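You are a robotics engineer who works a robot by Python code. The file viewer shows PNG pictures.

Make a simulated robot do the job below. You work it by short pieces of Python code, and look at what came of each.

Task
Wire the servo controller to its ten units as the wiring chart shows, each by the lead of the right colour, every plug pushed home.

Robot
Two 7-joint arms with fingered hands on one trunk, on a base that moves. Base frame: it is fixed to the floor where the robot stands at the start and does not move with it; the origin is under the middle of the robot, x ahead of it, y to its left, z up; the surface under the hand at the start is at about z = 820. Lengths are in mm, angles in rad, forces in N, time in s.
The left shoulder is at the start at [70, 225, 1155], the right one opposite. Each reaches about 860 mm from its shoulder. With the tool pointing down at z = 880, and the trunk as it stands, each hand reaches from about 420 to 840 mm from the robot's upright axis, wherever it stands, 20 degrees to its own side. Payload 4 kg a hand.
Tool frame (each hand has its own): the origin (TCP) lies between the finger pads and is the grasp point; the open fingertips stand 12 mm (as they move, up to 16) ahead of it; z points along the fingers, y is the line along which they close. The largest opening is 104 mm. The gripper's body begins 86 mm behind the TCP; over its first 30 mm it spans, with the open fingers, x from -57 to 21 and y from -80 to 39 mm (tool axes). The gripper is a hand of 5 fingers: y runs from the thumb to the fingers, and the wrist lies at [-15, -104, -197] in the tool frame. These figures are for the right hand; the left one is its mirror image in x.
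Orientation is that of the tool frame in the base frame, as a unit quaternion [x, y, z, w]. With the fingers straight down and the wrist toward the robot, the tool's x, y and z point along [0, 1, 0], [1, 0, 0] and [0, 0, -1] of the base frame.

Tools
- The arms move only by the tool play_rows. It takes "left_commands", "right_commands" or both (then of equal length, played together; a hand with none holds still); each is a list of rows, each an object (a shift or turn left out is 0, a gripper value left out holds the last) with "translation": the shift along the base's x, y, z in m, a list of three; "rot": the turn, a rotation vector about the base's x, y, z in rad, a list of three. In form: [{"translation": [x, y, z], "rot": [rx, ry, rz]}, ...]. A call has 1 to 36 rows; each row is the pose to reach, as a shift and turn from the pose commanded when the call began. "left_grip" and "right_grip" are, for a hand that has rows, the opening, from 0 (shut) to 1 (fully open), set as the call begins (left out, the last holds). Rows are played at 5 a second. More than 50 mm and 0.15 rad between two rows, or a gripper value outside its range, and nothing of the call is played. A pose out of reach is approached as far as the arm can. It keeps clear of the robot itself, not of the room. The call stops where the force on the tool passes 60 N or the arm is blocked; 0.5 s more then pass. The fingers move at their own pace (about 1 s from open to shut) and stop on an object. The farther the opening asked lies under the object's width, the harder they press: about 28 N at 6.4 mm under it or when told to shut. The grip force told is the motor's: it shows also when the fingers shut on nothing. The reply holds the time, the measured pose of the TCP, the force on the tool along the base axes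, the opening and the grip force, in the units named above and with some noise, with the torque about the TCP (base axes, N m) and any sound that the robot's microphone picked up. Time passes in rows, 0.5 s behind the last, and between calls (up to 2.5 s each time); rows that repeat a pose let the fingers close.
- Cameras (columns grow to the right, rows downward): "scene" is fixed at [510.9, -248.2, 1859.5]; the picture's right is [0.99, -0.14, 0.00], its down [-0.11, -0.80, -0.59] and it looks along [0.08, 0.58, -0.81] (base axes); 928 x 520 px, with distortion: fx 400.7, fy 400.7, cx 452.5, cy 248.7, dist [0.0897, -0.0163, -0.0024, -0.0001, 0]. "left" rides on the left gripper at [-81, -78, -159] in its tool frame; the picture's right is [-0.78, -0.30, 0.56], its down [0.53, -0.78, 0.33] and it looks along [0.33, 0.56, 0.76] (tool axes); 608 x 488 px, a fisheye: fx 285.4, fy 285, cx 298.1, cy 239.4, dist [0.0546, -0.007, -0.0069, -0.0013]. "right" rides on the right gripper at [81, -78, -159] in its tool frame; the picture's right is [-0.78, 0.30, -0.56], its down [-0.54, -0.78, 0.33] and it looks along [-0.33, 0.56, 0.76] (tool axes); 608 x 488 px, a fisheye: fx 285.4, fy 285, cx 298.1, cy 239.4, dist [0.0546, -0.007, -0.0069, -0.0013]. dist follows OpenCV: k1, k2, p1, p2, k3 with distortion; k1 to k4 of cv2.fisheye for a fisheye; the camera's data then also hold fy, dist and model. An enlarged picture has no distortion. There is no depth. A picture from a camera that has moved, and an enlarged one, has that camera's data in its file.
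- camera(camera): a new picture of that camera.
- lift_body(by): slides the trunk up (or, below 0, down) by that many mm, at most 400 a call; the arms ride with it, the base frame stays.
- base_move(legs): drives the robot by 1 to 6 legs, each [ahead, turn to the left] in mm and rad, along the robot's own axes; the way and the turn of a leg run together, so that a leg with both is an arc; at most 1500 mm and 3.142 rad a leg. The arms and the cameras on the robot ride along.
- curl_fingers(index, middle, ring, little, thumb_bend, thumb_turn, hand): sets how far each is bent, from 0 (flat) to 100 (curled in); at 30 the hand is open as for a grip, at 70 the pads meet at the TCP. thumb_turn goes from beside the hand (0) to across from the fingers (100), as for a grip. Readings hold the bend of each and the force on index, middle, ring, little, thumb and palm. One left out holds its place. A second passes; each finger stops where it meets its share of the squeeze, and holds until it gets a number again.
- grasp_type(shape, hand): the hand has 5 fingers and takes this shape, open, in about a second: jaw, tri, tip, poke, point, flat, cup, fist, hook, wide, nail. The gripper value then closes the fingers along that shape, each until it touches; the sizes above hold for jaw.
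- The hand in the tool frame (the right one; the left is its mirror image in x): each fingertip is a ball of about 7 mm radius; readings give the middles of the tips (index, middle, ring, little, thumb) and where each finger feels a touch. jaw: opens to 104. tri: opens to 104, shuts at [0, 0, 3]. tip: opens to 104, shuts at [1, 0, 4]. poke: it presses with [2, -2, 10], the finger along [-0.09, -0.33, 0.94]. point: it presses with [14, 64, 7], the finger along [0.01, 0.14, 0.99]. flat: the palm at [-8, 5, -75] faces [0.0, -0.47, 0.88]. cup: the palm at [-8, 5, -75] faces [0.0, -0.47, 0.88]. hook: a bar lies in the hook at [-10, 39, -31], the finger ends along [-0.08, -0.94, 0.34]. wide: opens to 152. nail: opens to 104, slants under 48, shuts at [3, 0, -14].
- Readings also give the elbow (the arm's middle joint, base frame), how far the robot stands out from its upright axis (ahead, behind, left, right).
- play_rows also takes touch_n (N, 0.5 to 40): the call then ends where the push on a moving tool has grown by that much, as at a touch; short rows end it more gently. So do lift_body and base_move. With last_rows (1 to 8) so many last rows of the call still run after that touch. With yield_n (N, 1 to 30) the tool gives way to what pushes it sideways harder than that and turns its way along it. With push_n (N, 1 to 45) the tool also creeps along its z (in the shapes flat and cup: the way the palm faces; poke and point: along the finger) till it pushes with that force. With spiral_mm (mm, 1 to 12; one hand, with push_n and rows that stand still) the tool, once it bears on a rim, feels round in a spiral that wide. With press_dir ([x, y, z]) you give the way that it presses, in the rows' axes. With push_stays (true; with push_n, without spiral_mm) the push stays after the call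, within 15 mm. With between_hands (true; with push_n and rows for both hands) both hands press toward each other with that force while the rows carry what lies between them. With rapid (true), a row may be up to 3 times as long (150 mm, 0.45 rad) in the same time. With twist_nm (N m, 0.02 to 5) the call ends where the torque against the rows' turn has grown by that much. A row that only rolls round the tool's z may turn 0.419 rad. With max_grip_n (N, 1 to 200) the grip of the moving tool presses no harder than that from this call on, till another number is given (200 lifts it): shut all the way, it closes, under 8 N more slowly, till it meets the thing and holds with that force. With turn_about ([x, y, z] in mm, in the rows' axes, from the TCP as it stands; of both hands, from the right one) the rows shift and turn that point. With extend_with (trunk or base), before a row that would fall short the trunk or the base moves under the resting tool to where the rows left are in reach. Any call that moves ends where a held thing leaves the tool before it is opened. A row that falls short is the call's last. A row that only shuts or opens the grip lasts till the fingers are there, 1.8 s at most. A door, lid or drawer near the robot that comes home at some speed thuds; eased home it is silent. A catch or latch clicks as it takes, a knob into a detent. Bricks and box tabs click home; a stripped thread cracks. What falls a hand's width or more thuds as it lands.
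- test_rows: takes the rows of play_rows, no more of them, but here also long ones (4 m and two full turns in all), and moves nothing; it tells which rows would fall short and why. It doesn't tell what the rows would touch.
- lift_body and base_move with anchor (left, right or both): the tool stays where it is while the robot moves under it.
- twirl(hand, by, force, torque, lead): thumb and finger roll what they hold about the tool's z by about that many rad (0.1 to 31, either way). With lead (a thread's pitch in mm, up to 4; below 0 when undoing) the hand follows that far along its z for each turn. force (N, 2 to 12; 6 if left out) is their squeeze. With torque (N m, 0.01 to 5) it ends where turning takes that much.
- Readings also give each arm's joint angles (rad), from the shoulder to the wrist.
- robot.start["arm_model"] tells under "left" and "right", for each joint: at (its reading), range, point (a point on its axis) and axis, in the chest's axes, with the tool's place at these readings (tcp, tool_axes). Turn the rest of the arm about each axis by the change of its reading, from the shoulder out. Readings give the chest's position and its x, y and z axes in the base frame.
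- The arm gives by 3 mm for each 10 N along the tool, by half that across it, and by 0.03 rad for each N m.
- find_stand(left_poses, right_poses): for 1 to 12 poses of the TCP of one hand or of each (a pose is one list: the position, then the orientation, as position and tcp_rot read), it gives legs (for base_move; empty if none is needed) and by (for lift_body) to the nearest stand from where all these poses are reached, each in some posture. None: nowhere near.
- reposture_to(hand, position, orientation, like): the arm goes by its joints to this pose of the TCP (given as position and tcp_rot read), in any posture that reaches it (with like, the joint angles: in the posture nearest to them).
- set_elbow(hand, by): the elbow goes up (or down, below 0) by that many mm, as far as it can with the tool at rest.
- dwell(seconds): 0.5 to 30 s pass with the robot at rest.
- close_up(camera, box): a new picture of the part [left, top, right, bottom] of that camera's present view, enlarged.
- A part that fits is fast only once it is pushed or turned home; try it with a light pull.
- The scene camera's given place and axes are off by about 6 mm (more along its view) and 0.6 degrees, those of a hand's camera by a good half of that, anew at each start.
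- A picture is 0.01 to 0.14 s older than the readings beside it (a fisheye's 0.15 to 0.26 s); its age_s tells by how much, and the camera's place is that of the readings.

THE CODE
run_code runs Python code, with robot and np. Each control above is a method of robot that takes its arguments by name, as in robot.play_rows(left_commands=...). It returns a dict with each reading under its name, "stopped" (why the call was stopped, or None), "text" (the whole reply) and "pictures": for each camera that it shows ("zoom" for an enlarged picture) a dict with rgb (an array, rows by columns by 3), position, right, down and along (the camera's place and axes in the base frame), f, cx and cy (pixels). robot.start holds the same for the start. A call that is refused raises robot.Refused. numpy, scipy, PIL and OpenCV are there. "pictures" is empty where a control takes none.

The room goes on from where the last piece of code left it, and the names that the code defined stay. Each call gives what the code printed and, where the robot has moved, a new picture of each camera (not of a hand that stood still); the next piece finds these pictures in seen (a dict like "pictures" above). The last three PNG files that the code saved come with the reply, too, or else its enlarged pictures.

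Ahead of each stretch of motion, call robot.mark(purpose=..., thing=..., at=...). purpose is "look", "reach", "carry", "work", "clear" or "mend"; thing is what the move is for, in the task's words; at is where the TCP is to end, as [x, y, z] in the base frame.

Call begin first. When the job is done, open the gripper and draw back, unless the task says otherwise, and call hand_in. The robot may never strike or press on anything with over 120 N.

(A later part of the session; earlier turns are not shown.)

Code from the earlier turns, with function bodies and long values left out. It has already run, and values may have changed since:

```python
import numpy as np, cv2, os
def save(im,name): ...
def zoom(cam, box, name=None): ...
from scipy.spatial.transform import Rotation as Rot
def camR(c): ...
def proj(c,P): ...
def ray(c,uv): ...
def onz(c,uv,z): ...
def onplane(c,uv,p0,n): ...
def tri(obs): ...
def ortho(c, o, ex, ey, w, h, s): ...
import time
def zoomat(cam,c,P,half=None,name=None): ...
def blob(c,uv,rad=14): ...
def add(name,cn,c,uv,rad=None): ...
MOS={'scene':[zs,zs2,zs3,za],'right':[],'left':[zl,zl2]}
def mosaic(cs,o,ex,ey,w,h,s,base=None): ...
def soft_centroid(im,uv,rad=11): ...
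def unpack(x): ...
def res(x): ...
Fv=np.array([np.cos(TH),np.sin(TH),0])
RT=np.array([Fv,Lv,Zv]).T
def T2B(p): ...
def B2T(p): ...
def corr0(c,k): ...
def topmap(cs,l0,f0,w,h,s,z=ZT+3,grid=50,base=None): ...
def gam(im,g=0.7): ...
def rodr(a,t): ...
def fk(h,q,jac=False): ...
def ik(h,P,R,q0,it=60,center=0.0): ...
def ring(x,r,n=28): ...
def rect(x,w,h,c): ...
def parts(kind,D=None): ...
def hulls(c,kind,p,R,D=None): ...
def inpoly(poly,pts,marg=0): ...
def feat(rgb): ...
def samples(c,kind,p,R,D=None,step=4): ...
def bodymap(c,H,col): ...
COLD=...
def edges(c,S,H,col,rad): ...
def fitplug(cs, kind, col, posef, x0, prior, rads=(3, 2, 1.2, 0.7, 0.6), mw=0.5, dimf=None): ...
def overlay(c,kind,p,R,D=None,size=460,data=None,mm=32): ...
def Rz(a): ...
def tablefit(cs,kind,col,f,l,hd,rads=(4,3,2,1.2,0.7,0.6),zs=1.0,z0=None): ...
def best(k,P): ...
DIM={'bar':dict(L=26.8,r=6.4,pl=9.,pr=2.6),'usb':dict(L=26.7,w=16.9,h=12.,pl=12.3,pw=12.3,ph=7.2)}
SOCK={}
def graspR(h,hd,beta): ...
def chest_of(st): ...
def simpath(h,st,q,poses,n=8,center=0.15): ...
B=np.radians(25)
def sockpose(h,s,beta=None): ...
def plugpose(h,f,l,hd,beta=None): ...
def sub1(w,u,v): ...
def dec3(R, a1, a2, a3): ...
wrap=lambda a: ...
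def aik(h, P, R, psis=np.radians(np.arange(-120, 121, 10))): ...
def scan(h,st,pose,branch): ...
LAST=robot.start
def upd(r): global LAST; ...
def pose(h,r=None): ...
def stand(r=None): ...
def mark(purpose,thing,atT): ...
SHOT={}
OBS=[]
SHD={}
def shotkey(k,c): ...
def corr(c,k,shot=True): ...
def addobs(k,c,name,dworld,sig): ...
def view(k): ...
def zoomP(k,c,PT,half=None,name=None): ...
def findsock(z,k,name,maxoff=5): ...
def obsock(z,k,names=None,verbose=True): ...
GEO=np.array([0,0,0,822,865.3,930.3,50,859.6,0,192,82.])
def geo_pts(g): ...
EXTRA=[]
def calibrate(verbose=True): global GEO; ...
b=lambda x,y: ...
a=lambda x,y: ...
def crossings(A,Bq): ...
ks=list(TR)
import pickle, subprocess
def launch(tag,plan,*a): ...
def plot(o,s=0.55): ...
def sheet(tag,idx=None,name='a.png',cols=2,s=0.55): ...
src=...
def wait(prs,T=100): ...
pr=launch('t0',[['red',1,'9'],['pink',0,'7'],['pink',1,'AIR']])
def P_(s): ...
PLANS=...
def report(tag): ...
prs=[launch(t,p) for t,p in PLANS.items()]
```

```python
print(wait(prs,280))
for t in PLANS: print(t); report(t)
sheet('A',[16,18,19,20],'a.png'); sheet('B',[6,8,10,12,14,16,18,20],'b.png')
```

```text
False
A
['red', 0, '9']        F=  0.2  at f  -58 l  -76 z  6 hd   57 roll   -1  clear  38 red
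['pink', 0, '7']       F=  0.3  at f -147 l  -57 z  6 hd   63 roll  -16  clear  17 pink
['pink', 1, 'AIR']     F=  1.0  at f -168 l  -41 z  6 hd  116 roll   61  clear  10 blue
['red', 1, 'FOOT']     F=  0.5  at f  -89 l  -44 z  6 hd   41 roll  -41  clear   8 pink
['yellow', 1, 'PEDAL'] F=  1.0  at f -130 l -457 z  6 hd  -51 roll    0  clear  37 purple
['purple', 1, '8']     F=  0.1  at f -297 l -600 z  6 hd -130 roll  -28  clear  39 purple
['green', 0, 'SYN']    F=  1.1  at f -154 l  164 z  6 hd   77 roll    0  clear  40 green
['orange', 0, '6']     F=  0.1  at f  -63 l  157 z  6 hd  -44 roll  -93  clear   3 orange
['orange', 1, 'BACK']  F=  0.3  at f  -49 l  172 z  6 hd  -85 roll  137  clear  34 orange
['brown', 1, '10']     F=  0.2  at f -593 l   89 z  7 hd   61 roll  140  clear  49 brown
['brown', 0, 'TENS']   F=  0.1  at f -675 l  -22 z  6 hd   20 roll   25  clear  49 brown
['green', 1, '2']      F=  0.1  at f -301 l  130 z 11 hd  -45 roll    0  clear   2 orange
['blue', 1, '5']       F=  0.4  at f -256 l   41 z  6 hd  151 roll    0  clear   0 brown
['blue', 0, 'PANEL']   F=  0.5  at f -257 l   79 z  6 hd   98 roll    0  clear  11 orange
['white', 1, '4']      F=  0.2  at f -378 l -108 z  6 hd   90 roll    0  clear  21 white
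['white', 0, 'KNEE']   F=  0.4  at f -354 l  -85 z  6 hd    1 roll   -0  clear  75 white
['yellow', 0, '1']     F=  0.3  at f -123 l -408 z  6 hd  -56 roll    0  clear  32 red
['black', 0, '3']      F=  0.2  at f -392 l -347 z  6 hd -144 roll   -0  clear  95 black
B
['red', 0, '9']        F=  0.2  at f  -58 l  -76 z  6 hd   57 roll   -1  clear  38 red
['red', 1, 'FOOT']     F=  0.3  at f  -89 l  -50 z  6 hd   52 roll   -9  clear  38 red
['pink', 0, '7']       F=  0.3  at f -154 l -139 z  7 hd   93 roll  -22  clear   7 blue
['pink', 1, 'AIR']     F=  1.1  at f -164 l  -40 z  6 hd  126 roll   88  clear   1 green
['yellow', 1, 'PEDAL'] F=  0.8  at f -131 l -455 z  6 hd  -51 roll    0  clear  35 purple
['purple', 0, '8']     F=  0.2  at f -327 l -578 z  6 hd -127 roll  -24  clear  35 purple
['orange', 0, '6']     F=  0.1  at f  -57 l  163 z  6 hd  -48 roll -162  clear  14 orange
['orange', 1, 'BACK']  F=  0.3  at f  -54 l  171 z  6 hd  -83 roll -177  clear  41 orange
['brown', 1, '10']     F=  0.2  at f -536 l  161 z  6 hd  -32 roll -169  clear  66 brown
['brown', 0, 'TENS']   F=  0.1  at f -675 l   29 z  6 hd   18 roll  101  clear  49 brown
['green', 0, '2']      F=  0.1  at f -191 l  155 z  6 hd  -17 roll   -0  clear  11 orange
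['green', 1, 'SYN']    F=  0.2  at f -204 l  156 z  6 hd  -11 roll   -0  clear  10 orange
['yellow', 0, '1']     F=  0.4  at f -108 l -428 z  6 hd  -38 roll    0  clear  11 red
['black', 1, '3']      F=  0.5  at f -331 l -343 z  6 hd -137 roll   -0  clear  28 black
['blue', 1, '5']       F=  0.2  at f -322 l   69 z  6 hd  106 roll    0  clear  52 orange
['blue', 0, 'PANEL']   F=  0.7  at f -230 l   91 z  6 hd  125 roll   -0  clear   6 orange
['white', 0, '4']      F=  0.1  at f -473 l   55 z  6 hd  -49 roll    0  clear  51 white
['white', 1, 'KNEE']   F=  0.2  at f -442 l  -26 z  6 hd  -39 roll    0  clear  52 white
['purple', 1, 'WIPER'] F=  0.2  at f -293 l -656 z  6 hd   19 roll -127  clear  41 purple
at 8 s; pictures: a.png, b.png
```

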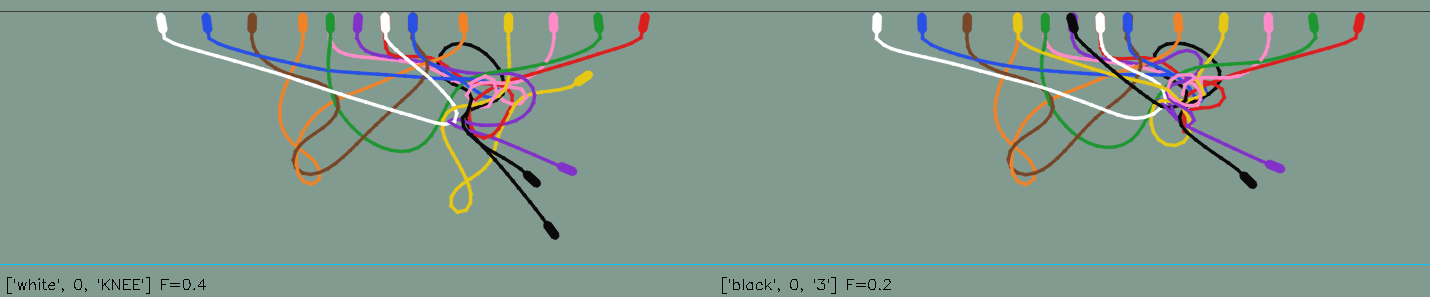

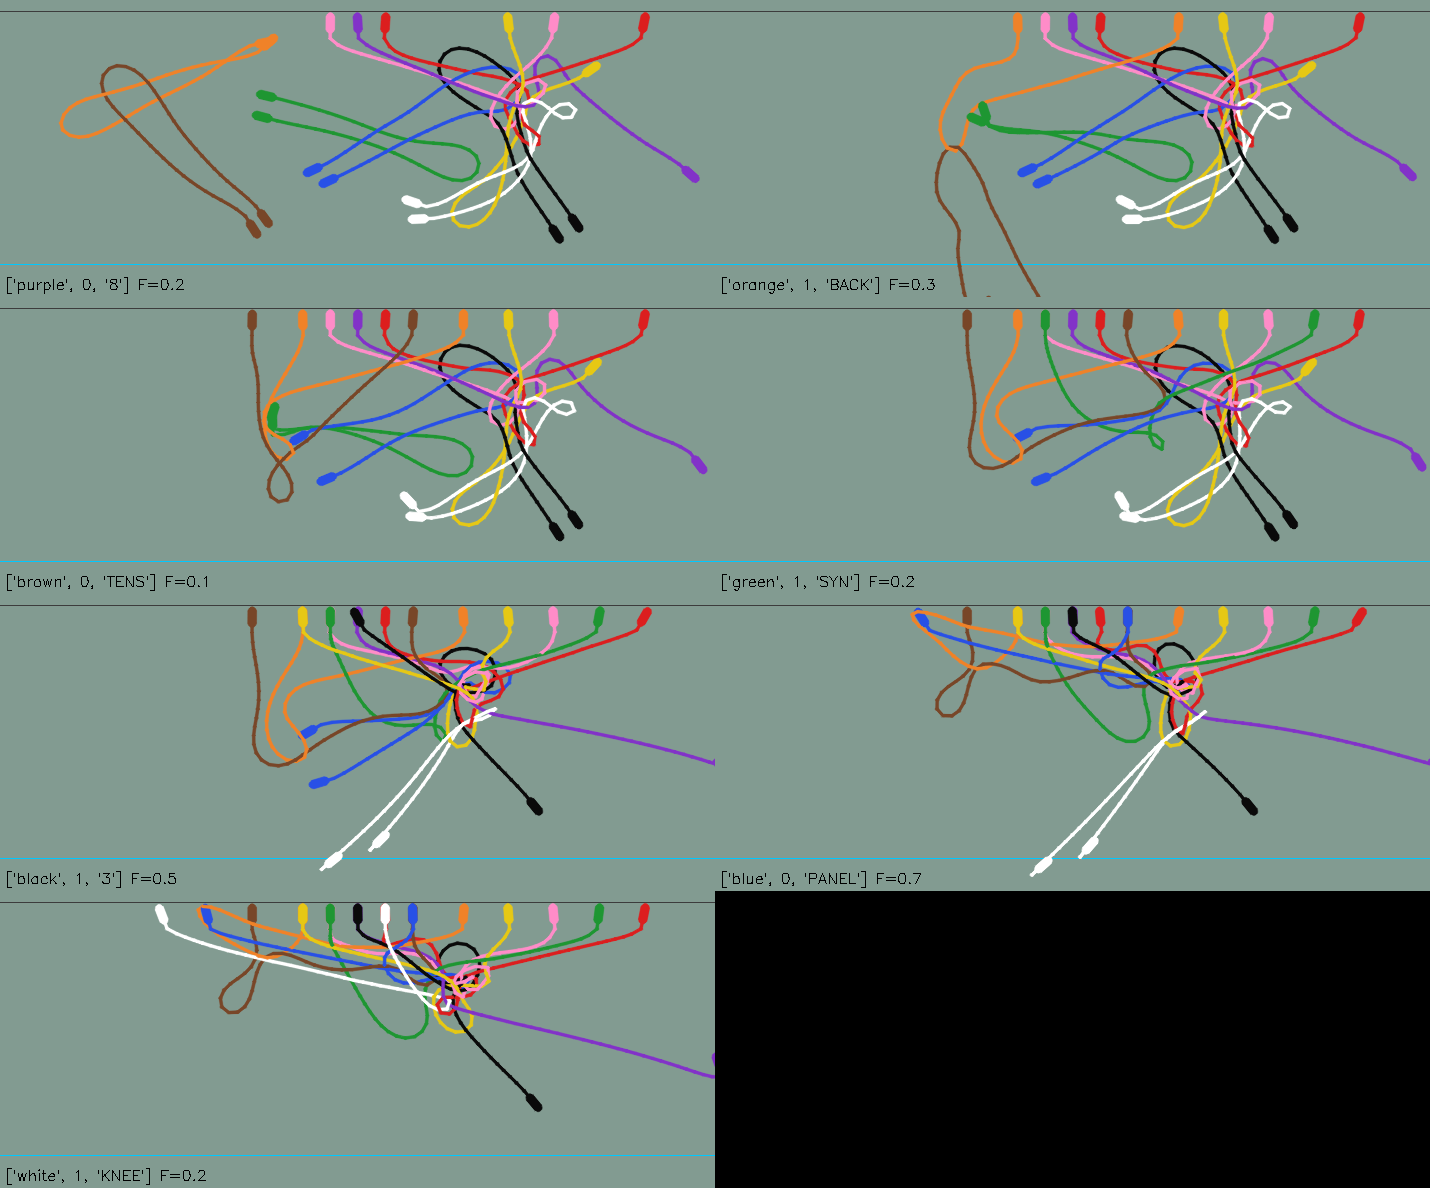

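```python
for p in prs: p.kill()
def poseT(h,r=None):
    p,R=pose(h,r); return B2T(p),RT.T@R
def mkrows(h,wps,v=42,w=0.125,rnd=25,ease=True,start=None):
    p0,R0=start or poseT(h); pts=[np.r_[p0,0,0,0]]
    for wp in wps:
        P,R=wp[:2]; rv=Rot.from_matrix(R@R0.T).as_rotvec(); a=np.linalg.norm(rv)
        if a>1e-6:
            alt=rv*(a-2*np.pi)/a
            if np.linalg.norm(alt-pts[-1][3:])<np.linalg.norm(rv-pts[-1][3:]): rv=alt
        pts.append(np.r_[P,rv])
    pts=np.array(pts); path=[pts[0]]
    for i in range(1,len(pts)-1):
        a,b,c=pts[i-1:i+2]; la,lc=np.linalg.norm((a-b)[:3])+1e-6,np.linalg.norm((c-b)[:3])+1e-6
        A=b+(a-b)*min(0.5,rnd/la); C=b+(c-b)*min(0.5,rnd/lc)
        path+=[(1-t)**2*A+2*t*(1-t)*b+t*t*C for t in np.linspace(0,1,9)]
    path=np.array(path+[pts[-1]]); dp=np.diff(path,axis=0)
    cost=np.maximum(np.linalg.norm(dp[:,:3],axis=1)/v,np.linalg.norm(dp[:,3:],axis=1)/w)+1e-9; S=np.r_[0,np.cumsum(cost)]
    n=max(1,int(np.ceil(S[-1])))
    st=np.r_[0.35,0.7,np.ones(max(0,n-2)),0.65,0.3] if (ease and n>=2) else np.ones(n)
    u=np.cumsum(st)/st.sum()*S[-1]; Q=np.array([np.interp(u,S,path[:,j]) for j in range(6)]).T
    return [dict(translation=(RT@(q[:3]-p0)/1000).round(6).tolist(),rot=(RT@q[3:]).round(6).tolist()) for q in Q]
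def brief(r,h):
    p,R=poseT(h,r); s='t%.1f %s at %s F(tab) %s open %.1f grip %.1f q %s'%(r['clock'],h,p.round(1),(RT.T@np.array(r[h+'_wrist_force'])).round(1),r[h+'_opening'],r[h+'_grip_force'],np.round(r[h+'_joint angles'],2))
    known=('clock','left_','right_','trunk travel','robot x','stands out','chest ')
    ex=[l for l in r['text'].split('\n') if not l.startswith(known) or 'touch' in l or 'mean' in l]
    print(s,'| stopped:',r['stopped'],'|',' ; '.join(ex))
def play(h,rows,grip=None,**kw):
    a={h+'_commands':rows}
    if grip is not None: a[h+'_grip']=float(grip)
    r=upd(robot.play_rows(**a,**kw)); brief(r,h); return r
def go(h,wps,grip=None,v=42,w=0.125,rnd=25,ease=True,**kw):
    rows=mkrows(h,wps,v,w,rnd,ease); assert len(rows)<=36,len(rows)
    return play(h,rows,grip,**kw)
def test(h,wps,**kw):
    rows=mkrows(h,wps,**kw); r=robot.test_rows(**{h+'_commands':rows}); print(len(rows),'rows:',r['text'][:600]); return r
def bestz(k,P,L):
    def sc(c):
        uv=proj(c,P); h,w=c['rgb'].shape[:2]; return min(uv[0],uv[1],w-uv[0],h-uv[1],90)*c['f']
    return corr(max(L,key=sc),k)
P=T2B([-58,-76,828]); x,sd,(pp,RR)=tablefit([bestz(k,P,MOS[k]) for k in ('scene','left','right')],'bar','red',-58,-76,1.0); print(x,sd)
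PG=x.copy()
Rg=graspR('right',PG[3],B); pre=np.array([PG[0],PG[1],885])
test('right',[(pre+[-25,10,60],Rg),(pre,Rg)],rnd=60)
mark('reach',"red lead's plug",[PG[0],PG[1],832])
r=upd(robot.grasp_type(shape='tip',hand='right')); print(r['right_fingertips'],r['right_bend'],r['right_opening'])
r=go('right',[(pre+[-25,10,60],Rg),(pre,Rg)],grip=25/104,rnd=60); print(r['right_fingertips'],r['right_bend'],r['right_elbow'])
```

```text
[-56.107 -77.642 828.572   1.067   0.018   0.   ] [0.207 0.216 0.241 0.021 0.028 0.001]
15 rows: every row is in reach
right fingertips at the last pose, as now bent (base frame): [[788.0, 497.0, 885.0], [787.0, 482.0, 877.0], [785.0, 465.0, 874.0], [781.0, 443.0, 884.0], [671.0, 504.0, 884.0]]
[[-0.3, 58.0, 3.2], [-9.7, -3.6, -43.0], [-24.7, -7.0, -52.6], [-35.6, -9.5, -55.3], [0.0, -58.1, 2.4]] [31.0, 90.0, 93.0, 92.0, 33.0, 97.0] 98.9
t12.1 right at [-56.9 -75.2 883.9] F(tab) [ 0.2 -0.2  0.2] open 26.0 grip 0.1 q [ 1.49  0.99 -1.77  1.81 -2.47  1.09 -1.05] | stopped: None | right joints allow a turn about the tool's z of: [4.887, -2.269]
[[1.6, 19.9, 3.6], [-8.3, -3.0, -47.0], [-25.5, -7.8, -54.8], [-36.1, -7.9, -61.6], [-0.2, -19.4, 3.1]] [60.0, 93.0, 95.0, 96.0, 61.0, 100.0] [583.9, 115.6, 1132.0]
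at 12 s; pictures: scene, right
```

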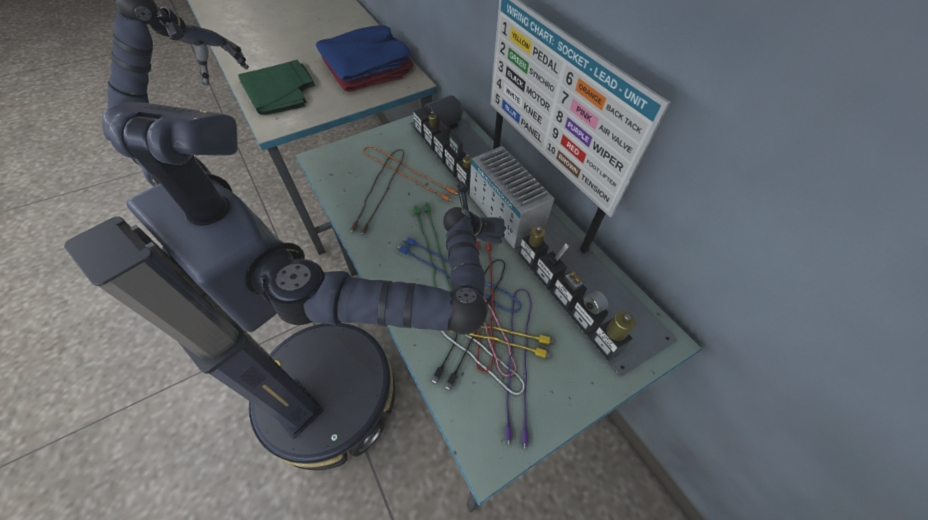

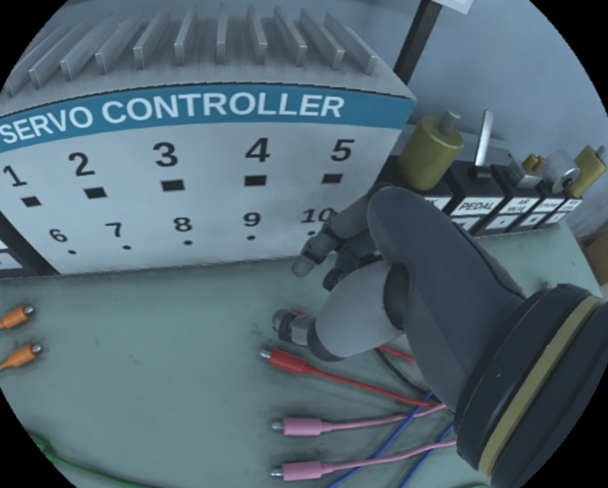

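```python
cr=view('right')
Z=[zoomP('right',cr,P,45) for P in ([0,60,895],[0,-30,895],[0,-330,860])]
for z in Z: obsock(z,'right')
calibrate()
p,R=poseT('right'); zt=zoomP('right',cr,p+R@[0,0,0],50,'b.png'); zpk=zoomP('right',cr,[-130,-62,828],60,'c.png')
im=zt['rgb'].copy(); c=corr(zt,'right')
for tp in np.array(LAST['right_fingertips'])[[0,4]]:
    P=T2B(p+R@tp); uv=proj(c,P); cv2.circle(im,tuple(uv.round().astype(int)),int(7*c['f']/np.dot(P-c['position'],c['along'])),(255,255,0),1)
save(im,'b.png'); save(np.hstack([z['rgb'] for z in Z]),'a.png')
for col,f,l,hd in [('red',-92,-62,1.05),('pink',-145,-65,1.3),('pink',-179,-61,1.5)]:
    P=T2B([f,l,828]); x,sd,_=tablefit([bestz(k,P,MOS[k]) for k in ('scene','left','right')],'bar',col,f,l,hd); x2,sd2,_=tablefit([corr(zpk,'right')],'bar',col,*x[[0,1,3]],z0=x[2],zs=0.1); print(col,x,x2)
```

```text
cost 26.3 n 95
scene [-1.464 -2.454 -4.657 -2.762 -3.007 -0.381] [1.891 1.926 1.702 1.111 1.548 1.713]
right [-0.084 -2.309  3.951  0.101  0.116  8.349] [1.357 1.401 1.337 1.838 1.325 1.502]
left [  0.852   1.579  -2.278  -0.677 -13.454  -0.774] [1.369 1.278 1.381 1.623 1.47  1.441]
geo [  1.509   0.294   0.001 822.061 866.163 931.16   49.994 860.235  -0.116 192.046  81.967]
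 sd [1.294 1.863 0.002 1.732 1.689 1.65  0.029 1.709 0.144 0.185 0.096]
shot max [0.113 0.188 0.092 0.941 1.006 0.53 ]
[('left', 'm3', np.float64(2.18))]
red [-92.374 -66.616 829.084   1.056   0.062   0.   ] [-91.786 -72.863 829.086   1.063  -0.018  -0.   ]
pink [-144.597  -68.26   828.533    1.333   -0.006    0.   ] [-143.581  -71.758  828.564    1.329    0.007    0.   ]
pink [-178.188  -61.069  829.701    1.5      0.017   -0.   ] [-177.441  -63.641  829.7      1.421    0.       0.   ]
at 12 s; pictures: c.png, b.png, a.png
```

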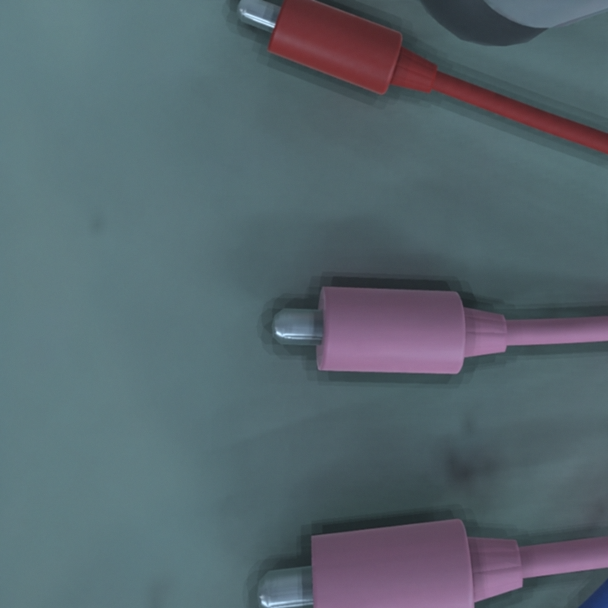

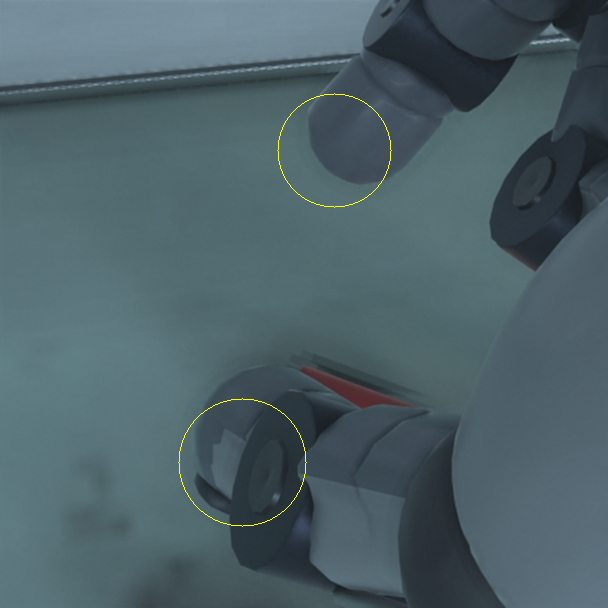

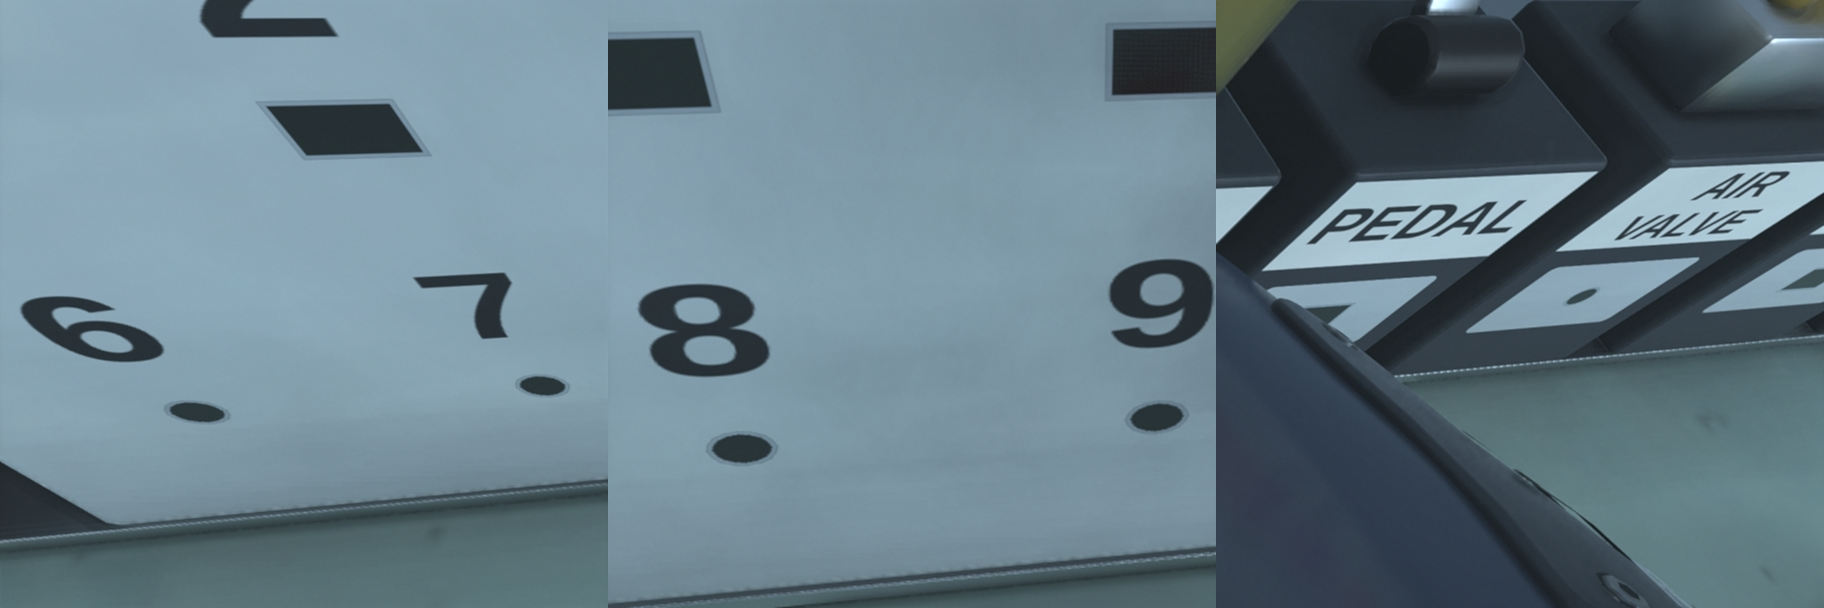

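```python
for z,n,uv,rad in [(Z[0],'2',(344,129),95),(Z[0],'6',(197,412),45),(Z[0],'7',(542,385),40),(Z[1],'8',(133,448),45),(Z[1],'9',(548,417),40),(Z[2],'AIR',(366,296),22)]:
    q=blob(z,uv,rad); print(n,q,B2T(onplane(corr(z,'right'),q,T2B(SOCK[n]),Fv))-SOCK[n]); addobs('right',z,n,ray(z,q),0.15)
TIPOBS=[]
def tipobs(h,z,uv,tp,sig):
    p,R=pose(h); Rc=camR(z); TIPOBS.append((h,Rc@(p+R@np.array(tp)-z['position']),Rc@ray(z,uv),sig))
def tipres(cal,g,P):
    return np.concatenate([np.cross(q-cal[h][:3],Rot.from_rotvec(cal[h][3:]).apply(d))/s for h,q,d,s in TIPOBS])
EXTRA[:]=[tipres]
calibrate.__defaults__=(True,)
tipobs('right',zt,(361,133),LAST['right_fingertips'][0],0.8); tipobs('right',zt,(264,433),LAST['right_fingertips'][4],0.8)
calibrate()
Z+=[zoomP('right',cr,P,45) for P in ([0,0,930],[0,-75,930],[0,100,900])]
for z in Z: obsock(z,'right')
calibrate()
c=corr(zt,'right'); p,R=poseT('right')
for tp in np.array(LAST['right_fingertips'])[[0,4]]: print(proj(c,T2B(p+R@tp)))
for col,f,l,hd in [('red',-92,-66,1.05),('pink',-145,-68,1.3),('pink',-179,-61,1.5)]:
    P=T2B([f,l,828]); x,sd,_=tablefit([bestz(k,P,MOS[k]) for k in ('scene','left','right')],'bar',col,f,l,hd,z0=GEO[3]+6.4); x2,sd2,_=tablefit([corr(zpk,'right')],'bar',col,*x[[0,1,3]],z0=x[2],zs=0.1); print(col,x,x2)
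```

```text
2 [345.436 128.797] [ 0.    -6.298  1.853]
6 [196.734 411.851] [ 0.    -6.735  2.22 ]
7 [542.129 385.44 ] [ 0.    -6.58   2.263]
8 [133.666 448.254] [ 0.    -6.351  1.925]
9 [548.514 416.898] [-0.    -6.307  1.857]
AIR [365.161 296.176] [ 0.    -6.112  1.707]
cost 45.4 n 101
scene [-2.719  1.377 -3.313 -3.581 -1.415  3.42 ] [1.757 1.58  1.052 1.056 1.353 1.16 ]
right [-2.706  1.353  7.073 -1.327  2.705 11.599] [0.518 0.545 1.163 1.148 0.817 0.887]
left [  4.187   1.232   0.113   0.957 -11.771   2.218] [1.06  0.911 1.09  1.363 1.337 0.985]
geo [  0.635  -3.694  -0.003 818.443 862.295 927.29   49.977 856.337  -0.116 191.924  81.954]
 sd [0.725 0.684 0.001 1.308 1.15  1.126 0.028 1.168 0.136 0.146 0.064]
shot max [0.604 0.243 0.141 1.002 1.14  1.285]
[('left', 'm3', np.float64(2.01))]
right 3 [ 0.02  0.15 13.12  9.25]
right 4 [ 0.12  0.25 13.12  9.12]
right 1 [-0.08  0.04 13.    9.12]
cost 46.3 n 104
scene [-2.875  1.687 -3.197 -3.403 -1.297  3.347] [1.752 1.562 1.048 1.046 1.35  1.158]
right [-2.72   1.26   7.02  -1.666  2.871 11.52 ] [0.51  0.535 1.163 1.08  0.762 0.883]
left [  4.333   1.305   0.137   1.141 -11.822   2.206] [1.053 0.905 1.09  1.355 1.335 0.984]
geo [  0.545  -3.784  -0.003 818.461 862.337 927.273  49.976 856.383  -0.113 191.908  81.945]
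 sd [0.715 0.675 0.001 1.307 1.15  1.125 0.027 1.168 0.136 0.144 0.063]
shot max [0.614 0.238 0.142 1.013 1.104 1.299]
[('left', 'm3', np.float64(2.03))]
[357.74 117.75]
[268.639 431.466]
red [-93.624 -70.275 825.371   1.051   0.063   0.   ] [-93.464 -70.073 825.359   1.056  -0.004  -0.   ]
pink [-145.841  -71.706  824.878    1.329   -0.006    0.   ] [-145.614  -71.567  824.904    1.325   -0.004    0.   ]
pink [-179.392  -64.385  826.084    1.496    0.018   -0.   ] [-179.145  -64.151  826.08     1.427    0.059    0.   ]
at 12 s; pictures: 081_zoom.png, 082_zoom.png, 083_zoom.png
```

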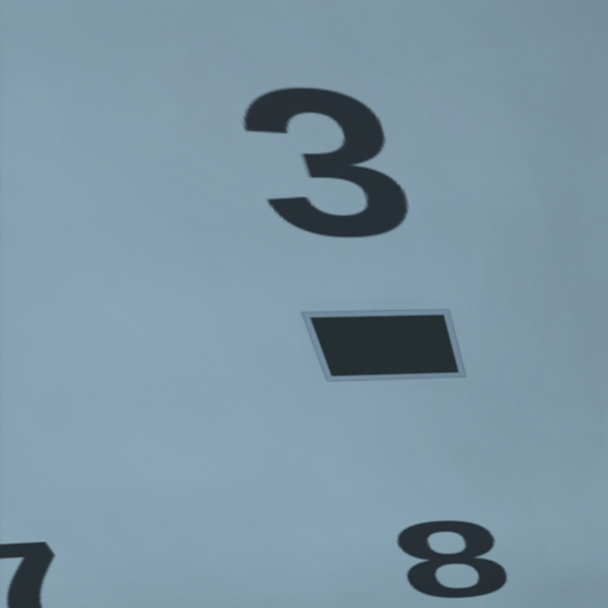

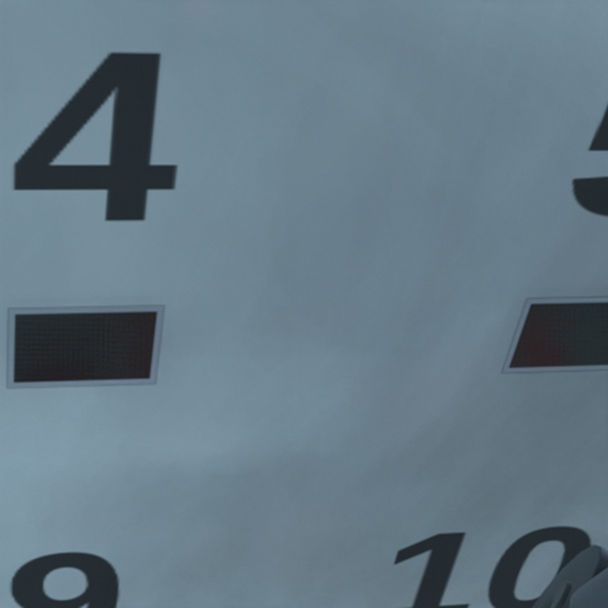

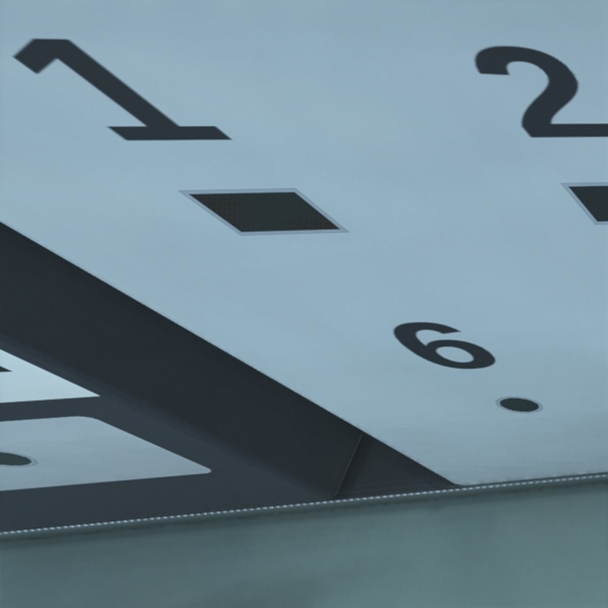

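```python
ZT=GEO[3]
P=T2B([-58,-80,825]); x,sd,(pp,RR)=tablefit([bestz(k,P,MOS[k]) for k in ('scene','left','right')],'bar','red',-57.5,-81,1.06); print(x,sd)
PG=x.copy(); Rg=graspR('right',PG[3],B); dv=np.array([np.cos(PG[3]),np.sin(PG[3]),0])
PIN=np.array([0.8,0.2,3.6])
tgt=np.r_[PG[:2],ZT+7]-dv*1.0-Rg@PIN; print(tgt)
r=go('right',[(tgt+[0,0,22],Rg),(tgt+[0,0,9],Rg)],v=20,rnd=8)
r=go('right',[(tgt+[0,0,-4],Rg)],v=2,ease=False,touch_n=2.5); print(r['text'])
cr=view('right'); p,R=poseT('right'); zt=zoomP('right',cr,p,45,'a.png')
```

```text
[-59.002 -84.278 824.903   1.061   0.022   0.   ] [0.183 0.209 0.201 0.018 0.024 0.001]
[-60.76  -87.015 828.386]
t14.0 right at [-59.5 -90.6 839.1] F(tab) [-0.1 -0.1 -0.1] open 26.0 grip 0.1 q [ 1.41  0.99 -1.81  1.77 -2.56  1.01 -0.98] | stopped: None | right joints allow a turn about the tool's z of: [4.887, -2.443]
t15.8 right at [-59.7 -88.3 832.7] F(tab) [-0.2  0.5  0.9] open 26.1 grip 0.2 q [ 1.39  0.98 -1.81  1.76 -2.57  1.01 -0.97] | stopped: stopped in row 6 (right hand): the force on the tool changed by as much as was asked; the commanded pose now lies on the row's line, as far along as the tool got | right_touch: [-, -, -, -, [-5.8, -21.8, 12.4]] ; right joints allow a turn about the tool's z of: [4.887, -2.443] ; stopped in row 6 (right hand): the force on the tool changed by as much as was asked; the commanded pose now lies on the row's line, as far along as the tool got
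clock: 15.8
left_position: [21.6, 932.8, 1192.8]
left_tcp_rot: [0.428, 0.904, 0.0, 0.0]
left_wrist_force: [-0.3, 0.0, -0.1]
left_ft_torque: [-0.03, 0.02, 0.02]
left_opening: 103.5
left_grip_force: 0.0
left_shape: jaw
left_bend: [30.0, 30.0, 30.0, 30.0, 30.0, 97.0]
left_finger forces: [0.0, 0.0, 0.0, 0.0, 0.1, 0.0]
left_fingertips: [[-6.1, 58.3, 2.7], [11.1, 59.3, 4.0], [28.0, 59.9, 0.2], [42.9, 56.5, -18.5], [0.0, -59.3, 2.6]]
left_joint angles: [-0.11, 1.454, 1.075, 1.876, 1.585, -1.897, 0.213]
left_elbow: [-230.2, 801.4, 1137.1]
right_position: [729.9, 486.2, 832.7]
right_tcp_rot: [0.733, 0.645, 0.161, -0.144]
right_wrist_force: [-0.4, 0.4, 0.9]
right_ft_torque: [-0.01, 0.02, 0.01]
right_opening: 26.1
right_grip_force: 0.2
right_shape: tip
right_bend: [60.0, 93.0, 95.0, 96.0, 61.0, 100.0]
right_finger forces: [0.0, 0.0, 0.0, 0.0, 0.3, 0.0]
right_fingertips: [[1.6, 19.9, 3.6], [-8.3, -3.0, -47.0], [-25.5, -7.8, -54.8], [-36.1, -7.9, -61.6], [-0.2, -19.4, 3.1]]
right_touch: [-, -, -, -, [-5.8, -21.8, 12.4]]
right_joint angles: [1.393, 0.979, -1.81, 1.765, -2.574, 1.014, -0.969]
right_elbow: [580.3, 115.4, 1114.1]
right joints allow a turn about the tool's z of: [4.887, -2.443]
trunk travel left (down, up): [-653.0, 287.0]
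robot x, y, heading: [66.0, 322.4, 0.685]
stands out: [648.0, 270.0, 614.0, 561.0]
chest position: [63.5, 324.4, 1156.6]
chest axes: [[0.7735, 0.6339, 0.0], [-0.6339, 0.7735, 0.0], [0.0, 0.0, 1.0]]
stopped in row 6 (right hand): the force on the tool changed by as much as was asked; the commanded pose now lies on the row's line, as far along as the tool got
at 16 s; pictures: scene, right, a.png
```

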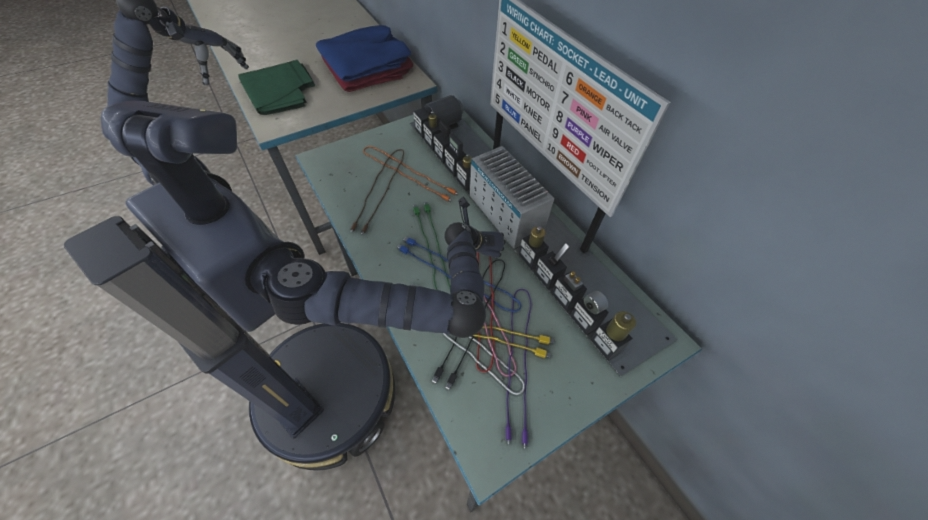

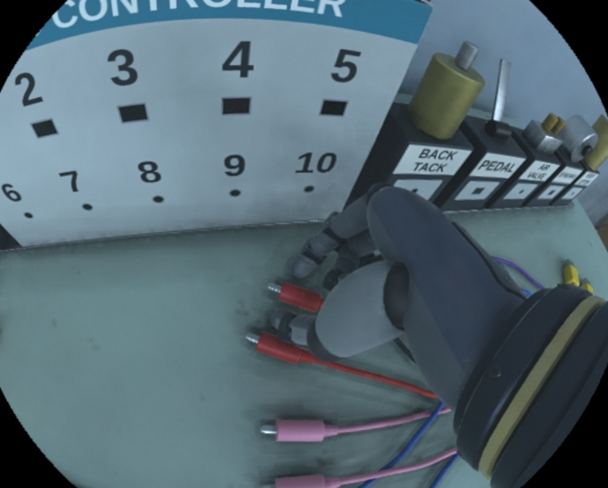

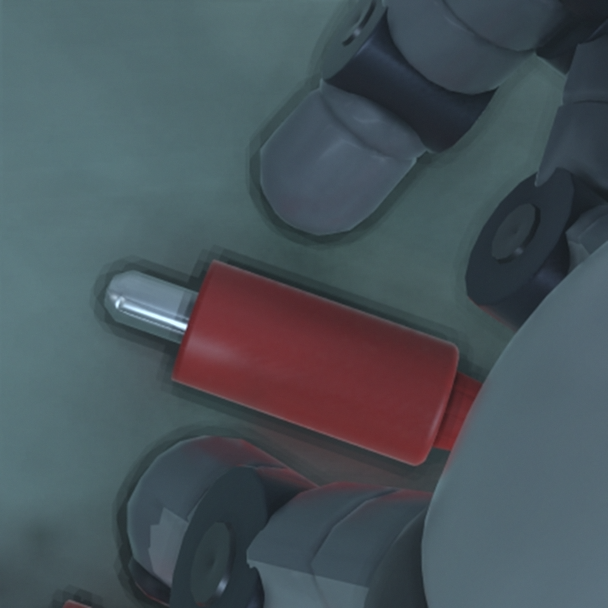

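```python
p,R=poseT('right'); print('table',p+R@[-5.8,-21.8,12.4])
EXTRA.append(lambda cal,g,P:np.array([(g[3]-818.9)/0.4]))
Z=[zoomP('right',cr,P,50) for P in ([0,25,895],[0,-75,895])]
for z in Z: obsock(z,'right')
calibrate(); ZT=GEO[3]
x,sd,(pp,RR)=tablefit([corr(zt,'right')],'bar','red',*PG[[0,1,3]],zs=0.2); print(x,sd,'in tool',R.T@(x[:3]-p))
save(overlay(corr(zt,'right'),'bar',pp,RR),'a.png')
```

```text
table [-78.689 -77.603 819.085]
right 7 [-0.41  2.23  6.88  6.62]
right 3 [-0.42  1.93 13.25  9.25]
right 9 [0.04 2.56 6.88 6.75]
right 10 [0.61 2.73 6.88 6.75]
cost 53.5 n 108
scene [-2.985  1.296 -3.294 -3.739 -1.703  3.625] [1.739 1.419 0.928 1.037 1.328 1.123]
right [-2.687  0.85   6.414 -2.527  2.502 10.946] [0.495 0.492 0.707 1.019 0.721 0.843]
left [  4.17    1.524  -0.188   0.733 -11.529   2.281] [0.933 0.893 0.799 1.341 1.326 0.964]
geo [ -0.039  -3.582  -0.003 818.824 862.315 927.329  49.972 856.397  -0.129 191.886  81.942]
 sd [0.579 0.595 0.001 0.382 0.637 0.62  0.026 0.64  0.134 0.13  0.056]
shot max [0.666 0.816 0.299 1.058 1.286 1.224]
[('left', 'm3', np.float64(2.08))]
[-59.567 -84.441 825.094   1.061  -0.013  -0.   ] [0.122 0.192 0.196 0.017 0.038 0.001] in tool [-0.101 -1.81   8.349]
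at 16 s; pictures: a.png
```

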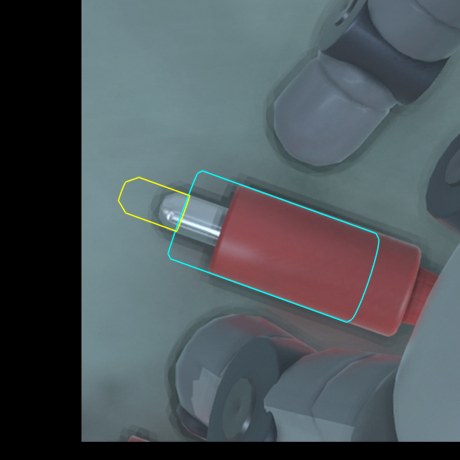

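```python
def colmap(c,col):
    if 'feat' not in c: c['feat']=feat(c['rgb'])
    Fm=c['feat']; ch=Fm[...,:3]; bg=np.median(ch.reshape(-1,3)[::17],0); lum=Fm[...,3]; l0=np.median(lum[::4,::4])
    if col=='white': return np.clip((lum-l0-0.15)/0.25,0,1)*np.clip(1.6-np.linalg.norm(ch-bg,axis=2)/0.2,0,1)
    if col=='black': return np.clip((l0-0.35-lum)/0.3,0,1)*np.clip(1.6-np.linalg.norm(ch-bg,axis=2)/0.25,0,1)
    wb={'right':np.array([0.88,1.0,1.12])}.get(c.get('cam'),np.ones(3)); x=ch/wb; x=x/x.sum(2,keepdims=True)*3-1
    d=COLD[col]; n=np.linalg.norm(x,axis=2)+1e-6; cs=(x@d)/n/np.linalg.norm(d)
    return np.clip((cs-0.75)/0.15,0,1)*np.clip(n/np.linalg.norm(d)/0.5,0,1)
def boxpts(kind):
    D=DIM[kind]; L=D['L']; w=D['r'] if kind=='bar' else D['w']/2
    ins=np.array([[x,y,0] for x in np.linspace(-L/2+1.5,L/2-1.5,9) for y in np.linspace(-w+1.5,w-1.5,5)])
    out=np.array([[x,s*(w+5),0] for x in np.linspace(-L/2,L/2,7) for s in(-1,1)]+[[L/2+5,y,0] for y in np.linspace(-w,w,7)]+[[-L/2-5,y,0] for y in(-w,-w+.5,-w+1,w-1,w-.5,w)])
    return ins,out
def coarse(cs,kind,col,f,l,hd,z,span=12,dh=0.3):
    ins,out=boxpts(kind); g=np.arange(-span,span+.1,1.); G=np.array(np.meshgrid(g,g,indexing='ij')).reshape(2,-1).T; bst=(-9,)
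    Ms=[cv2.GaussianBlur(colmap(c,col).astype(np.float32),(0,0),2) for c in cs]
    for a in hd+np.arange(-dh,dh+.01,0.05):
        Q=np.vstack([ins,out])@Rz(a).T; P=T2B(np.c_[G+[f,l],np.full(len(G),z)][:,None]+Q[None]); sc=0
        for c,M in zip(cs,Ms):
            uv=proj(c,P).astype(np.float32); v=cv2.remap(M,uv[...,0],uv[...,1],cv2.INTER_LINEAR); sc=sc+v[:,:len(ins)].mean(1)-0.7*v[:,len(ins):].mean(1)
        i=sc.argmax()
        if sc[i]>bst[0]: bst=(sc[i],f+G[i,0],l+G[i,1],a)
    return bst
def findplug(cs,kind,col,f,l,hd,span=12,dh=0.3,zs=0.5):
    z=ZT+(6.4 if kind=='bar' else 6.0); s,f,l,hd=coarse(cs,kind,col,f,l,hd,z,span,dh)
    x,sd,pr=tablefit(cs,kind,col,f,l,hd,rads=(3,2,1.2,0.7,0.6),zs=zs); print(col,'score %.2f'%(s/len(cs)),x[:3].round(1),'hd %.1f pitch %.1f roll %.1f'%tuple(np.degrees(x[3:]))); return x,pr
x,pr=findplug([corr(zt,'right')],'bar','red',*PG[[0,1,3]]); print('in tool',R.T@(x[:3]-p))
cs=[bestz(k,T2B(x[:3]),MOS[k]) for k in ('scene','left','right')]; x2,pr2=findplug(cs,'bar','red',*PG[[0,1,3]])
save(np.hstack([overlay(corr(zt,'right'),'bar',*pr,size=380)]+[overlay(c,'bar',*pr2,size=380) for c in cs]),'a.png')
```

```text
red score 0.98 [-62.4 -89.7 824.7] hd 60.2 pitch 1.1 roll -0.0
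in tool [-5.695 -1.641  6.186]
red score 0.95 [-62.9 -89.9 825.2] hd 59.9 pitch 2.3 roll 0.0
at 16 s; pictures: a.png
```

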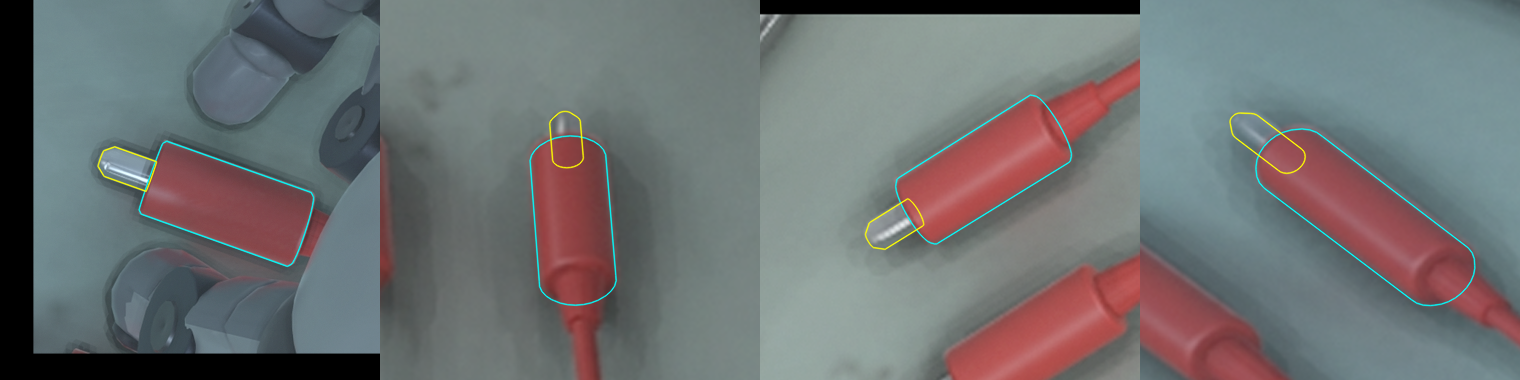

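```python
key=shotkey('right',Z[0]); OBS[:]=[o for o in OBS if o[0]!=key]; SHOT.pop(key); SHD.pop(key,None); calibrate(False); ZT=GEO[3]
PG=x.copy(); Rg=graspR('right',PG[3],B); dv=np.array([np.cos(PG[3]),np.sin(PG[3]),0])
tgt=np.r_[PG[:2],0]-dv*1.0-Rg@PIN; tgt[2]=832.7; print(tgt)
p,R=poseT('right')
r=go('right',[((p+tgt)/2+[0,0,2.5],Rg),(tgt,Rg)],v=4,rnd=3,ease=False)
hold=[dict(translation=[0,0,0],rot=[0,0,0])]
r=play('right',hold*2,grip=0.0); print(r['right_fingertips'],r['right_finger forces'],r['right_bend'])
cr=view('right'); p,R=poseT('right'); zt=zoomP('right',cr,p+R@[2,0,6],40,'a.png')
```

```text
[-64.152 -92.451 832.7  ]
t17.0 right at [-65.1 -93.4 833.3] F(tab) [-0.4 -0.6  2.1] open 26.1 grip 0.0 q [ 1.39  1.   -1.81  1.79 -2.58  1.02 -0.96] | stopped: None | right_touch: [-, -, -, -, [-5.1, -22.2, 10.1]] ; right joints allow a turn about the tool's z of: [4.887, -2.443]
t18.3 right at [-65.2 -93.3 833.3] F(tab) [-0.2 -0.2  3.1] open 5.8 grip 27.3 q [ 1.39  1.   -1.81  1.79 -2.58  1.02 -0.96] | stopped: None | left_mean force: [0.1, 0.04, 0.01] ; right_mean force: [-0.52, -0.29, 2.54] ; right_touch: [[0.1, 6.4, 5.0], -, -, -, [-0.8, -6.2, 4.6]] ; right joints allow a turn about the tool's z of: [4.887, -2.443]
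[[0.8, 10.4, 3.4], [-9.1, -2.9, -50.3], [-25.0, -6.5, -57.8], [-36.0, -8.3, -65.2], [1.0, -9.2, 2.5]] [22.6, 0.0, 0.1, 0.0, 23.4, 0.0] [67.0, 95.0, 97.0, 98.0, 68.0, 100.0]
at 18 s; pictures: scene, right, a.png
```

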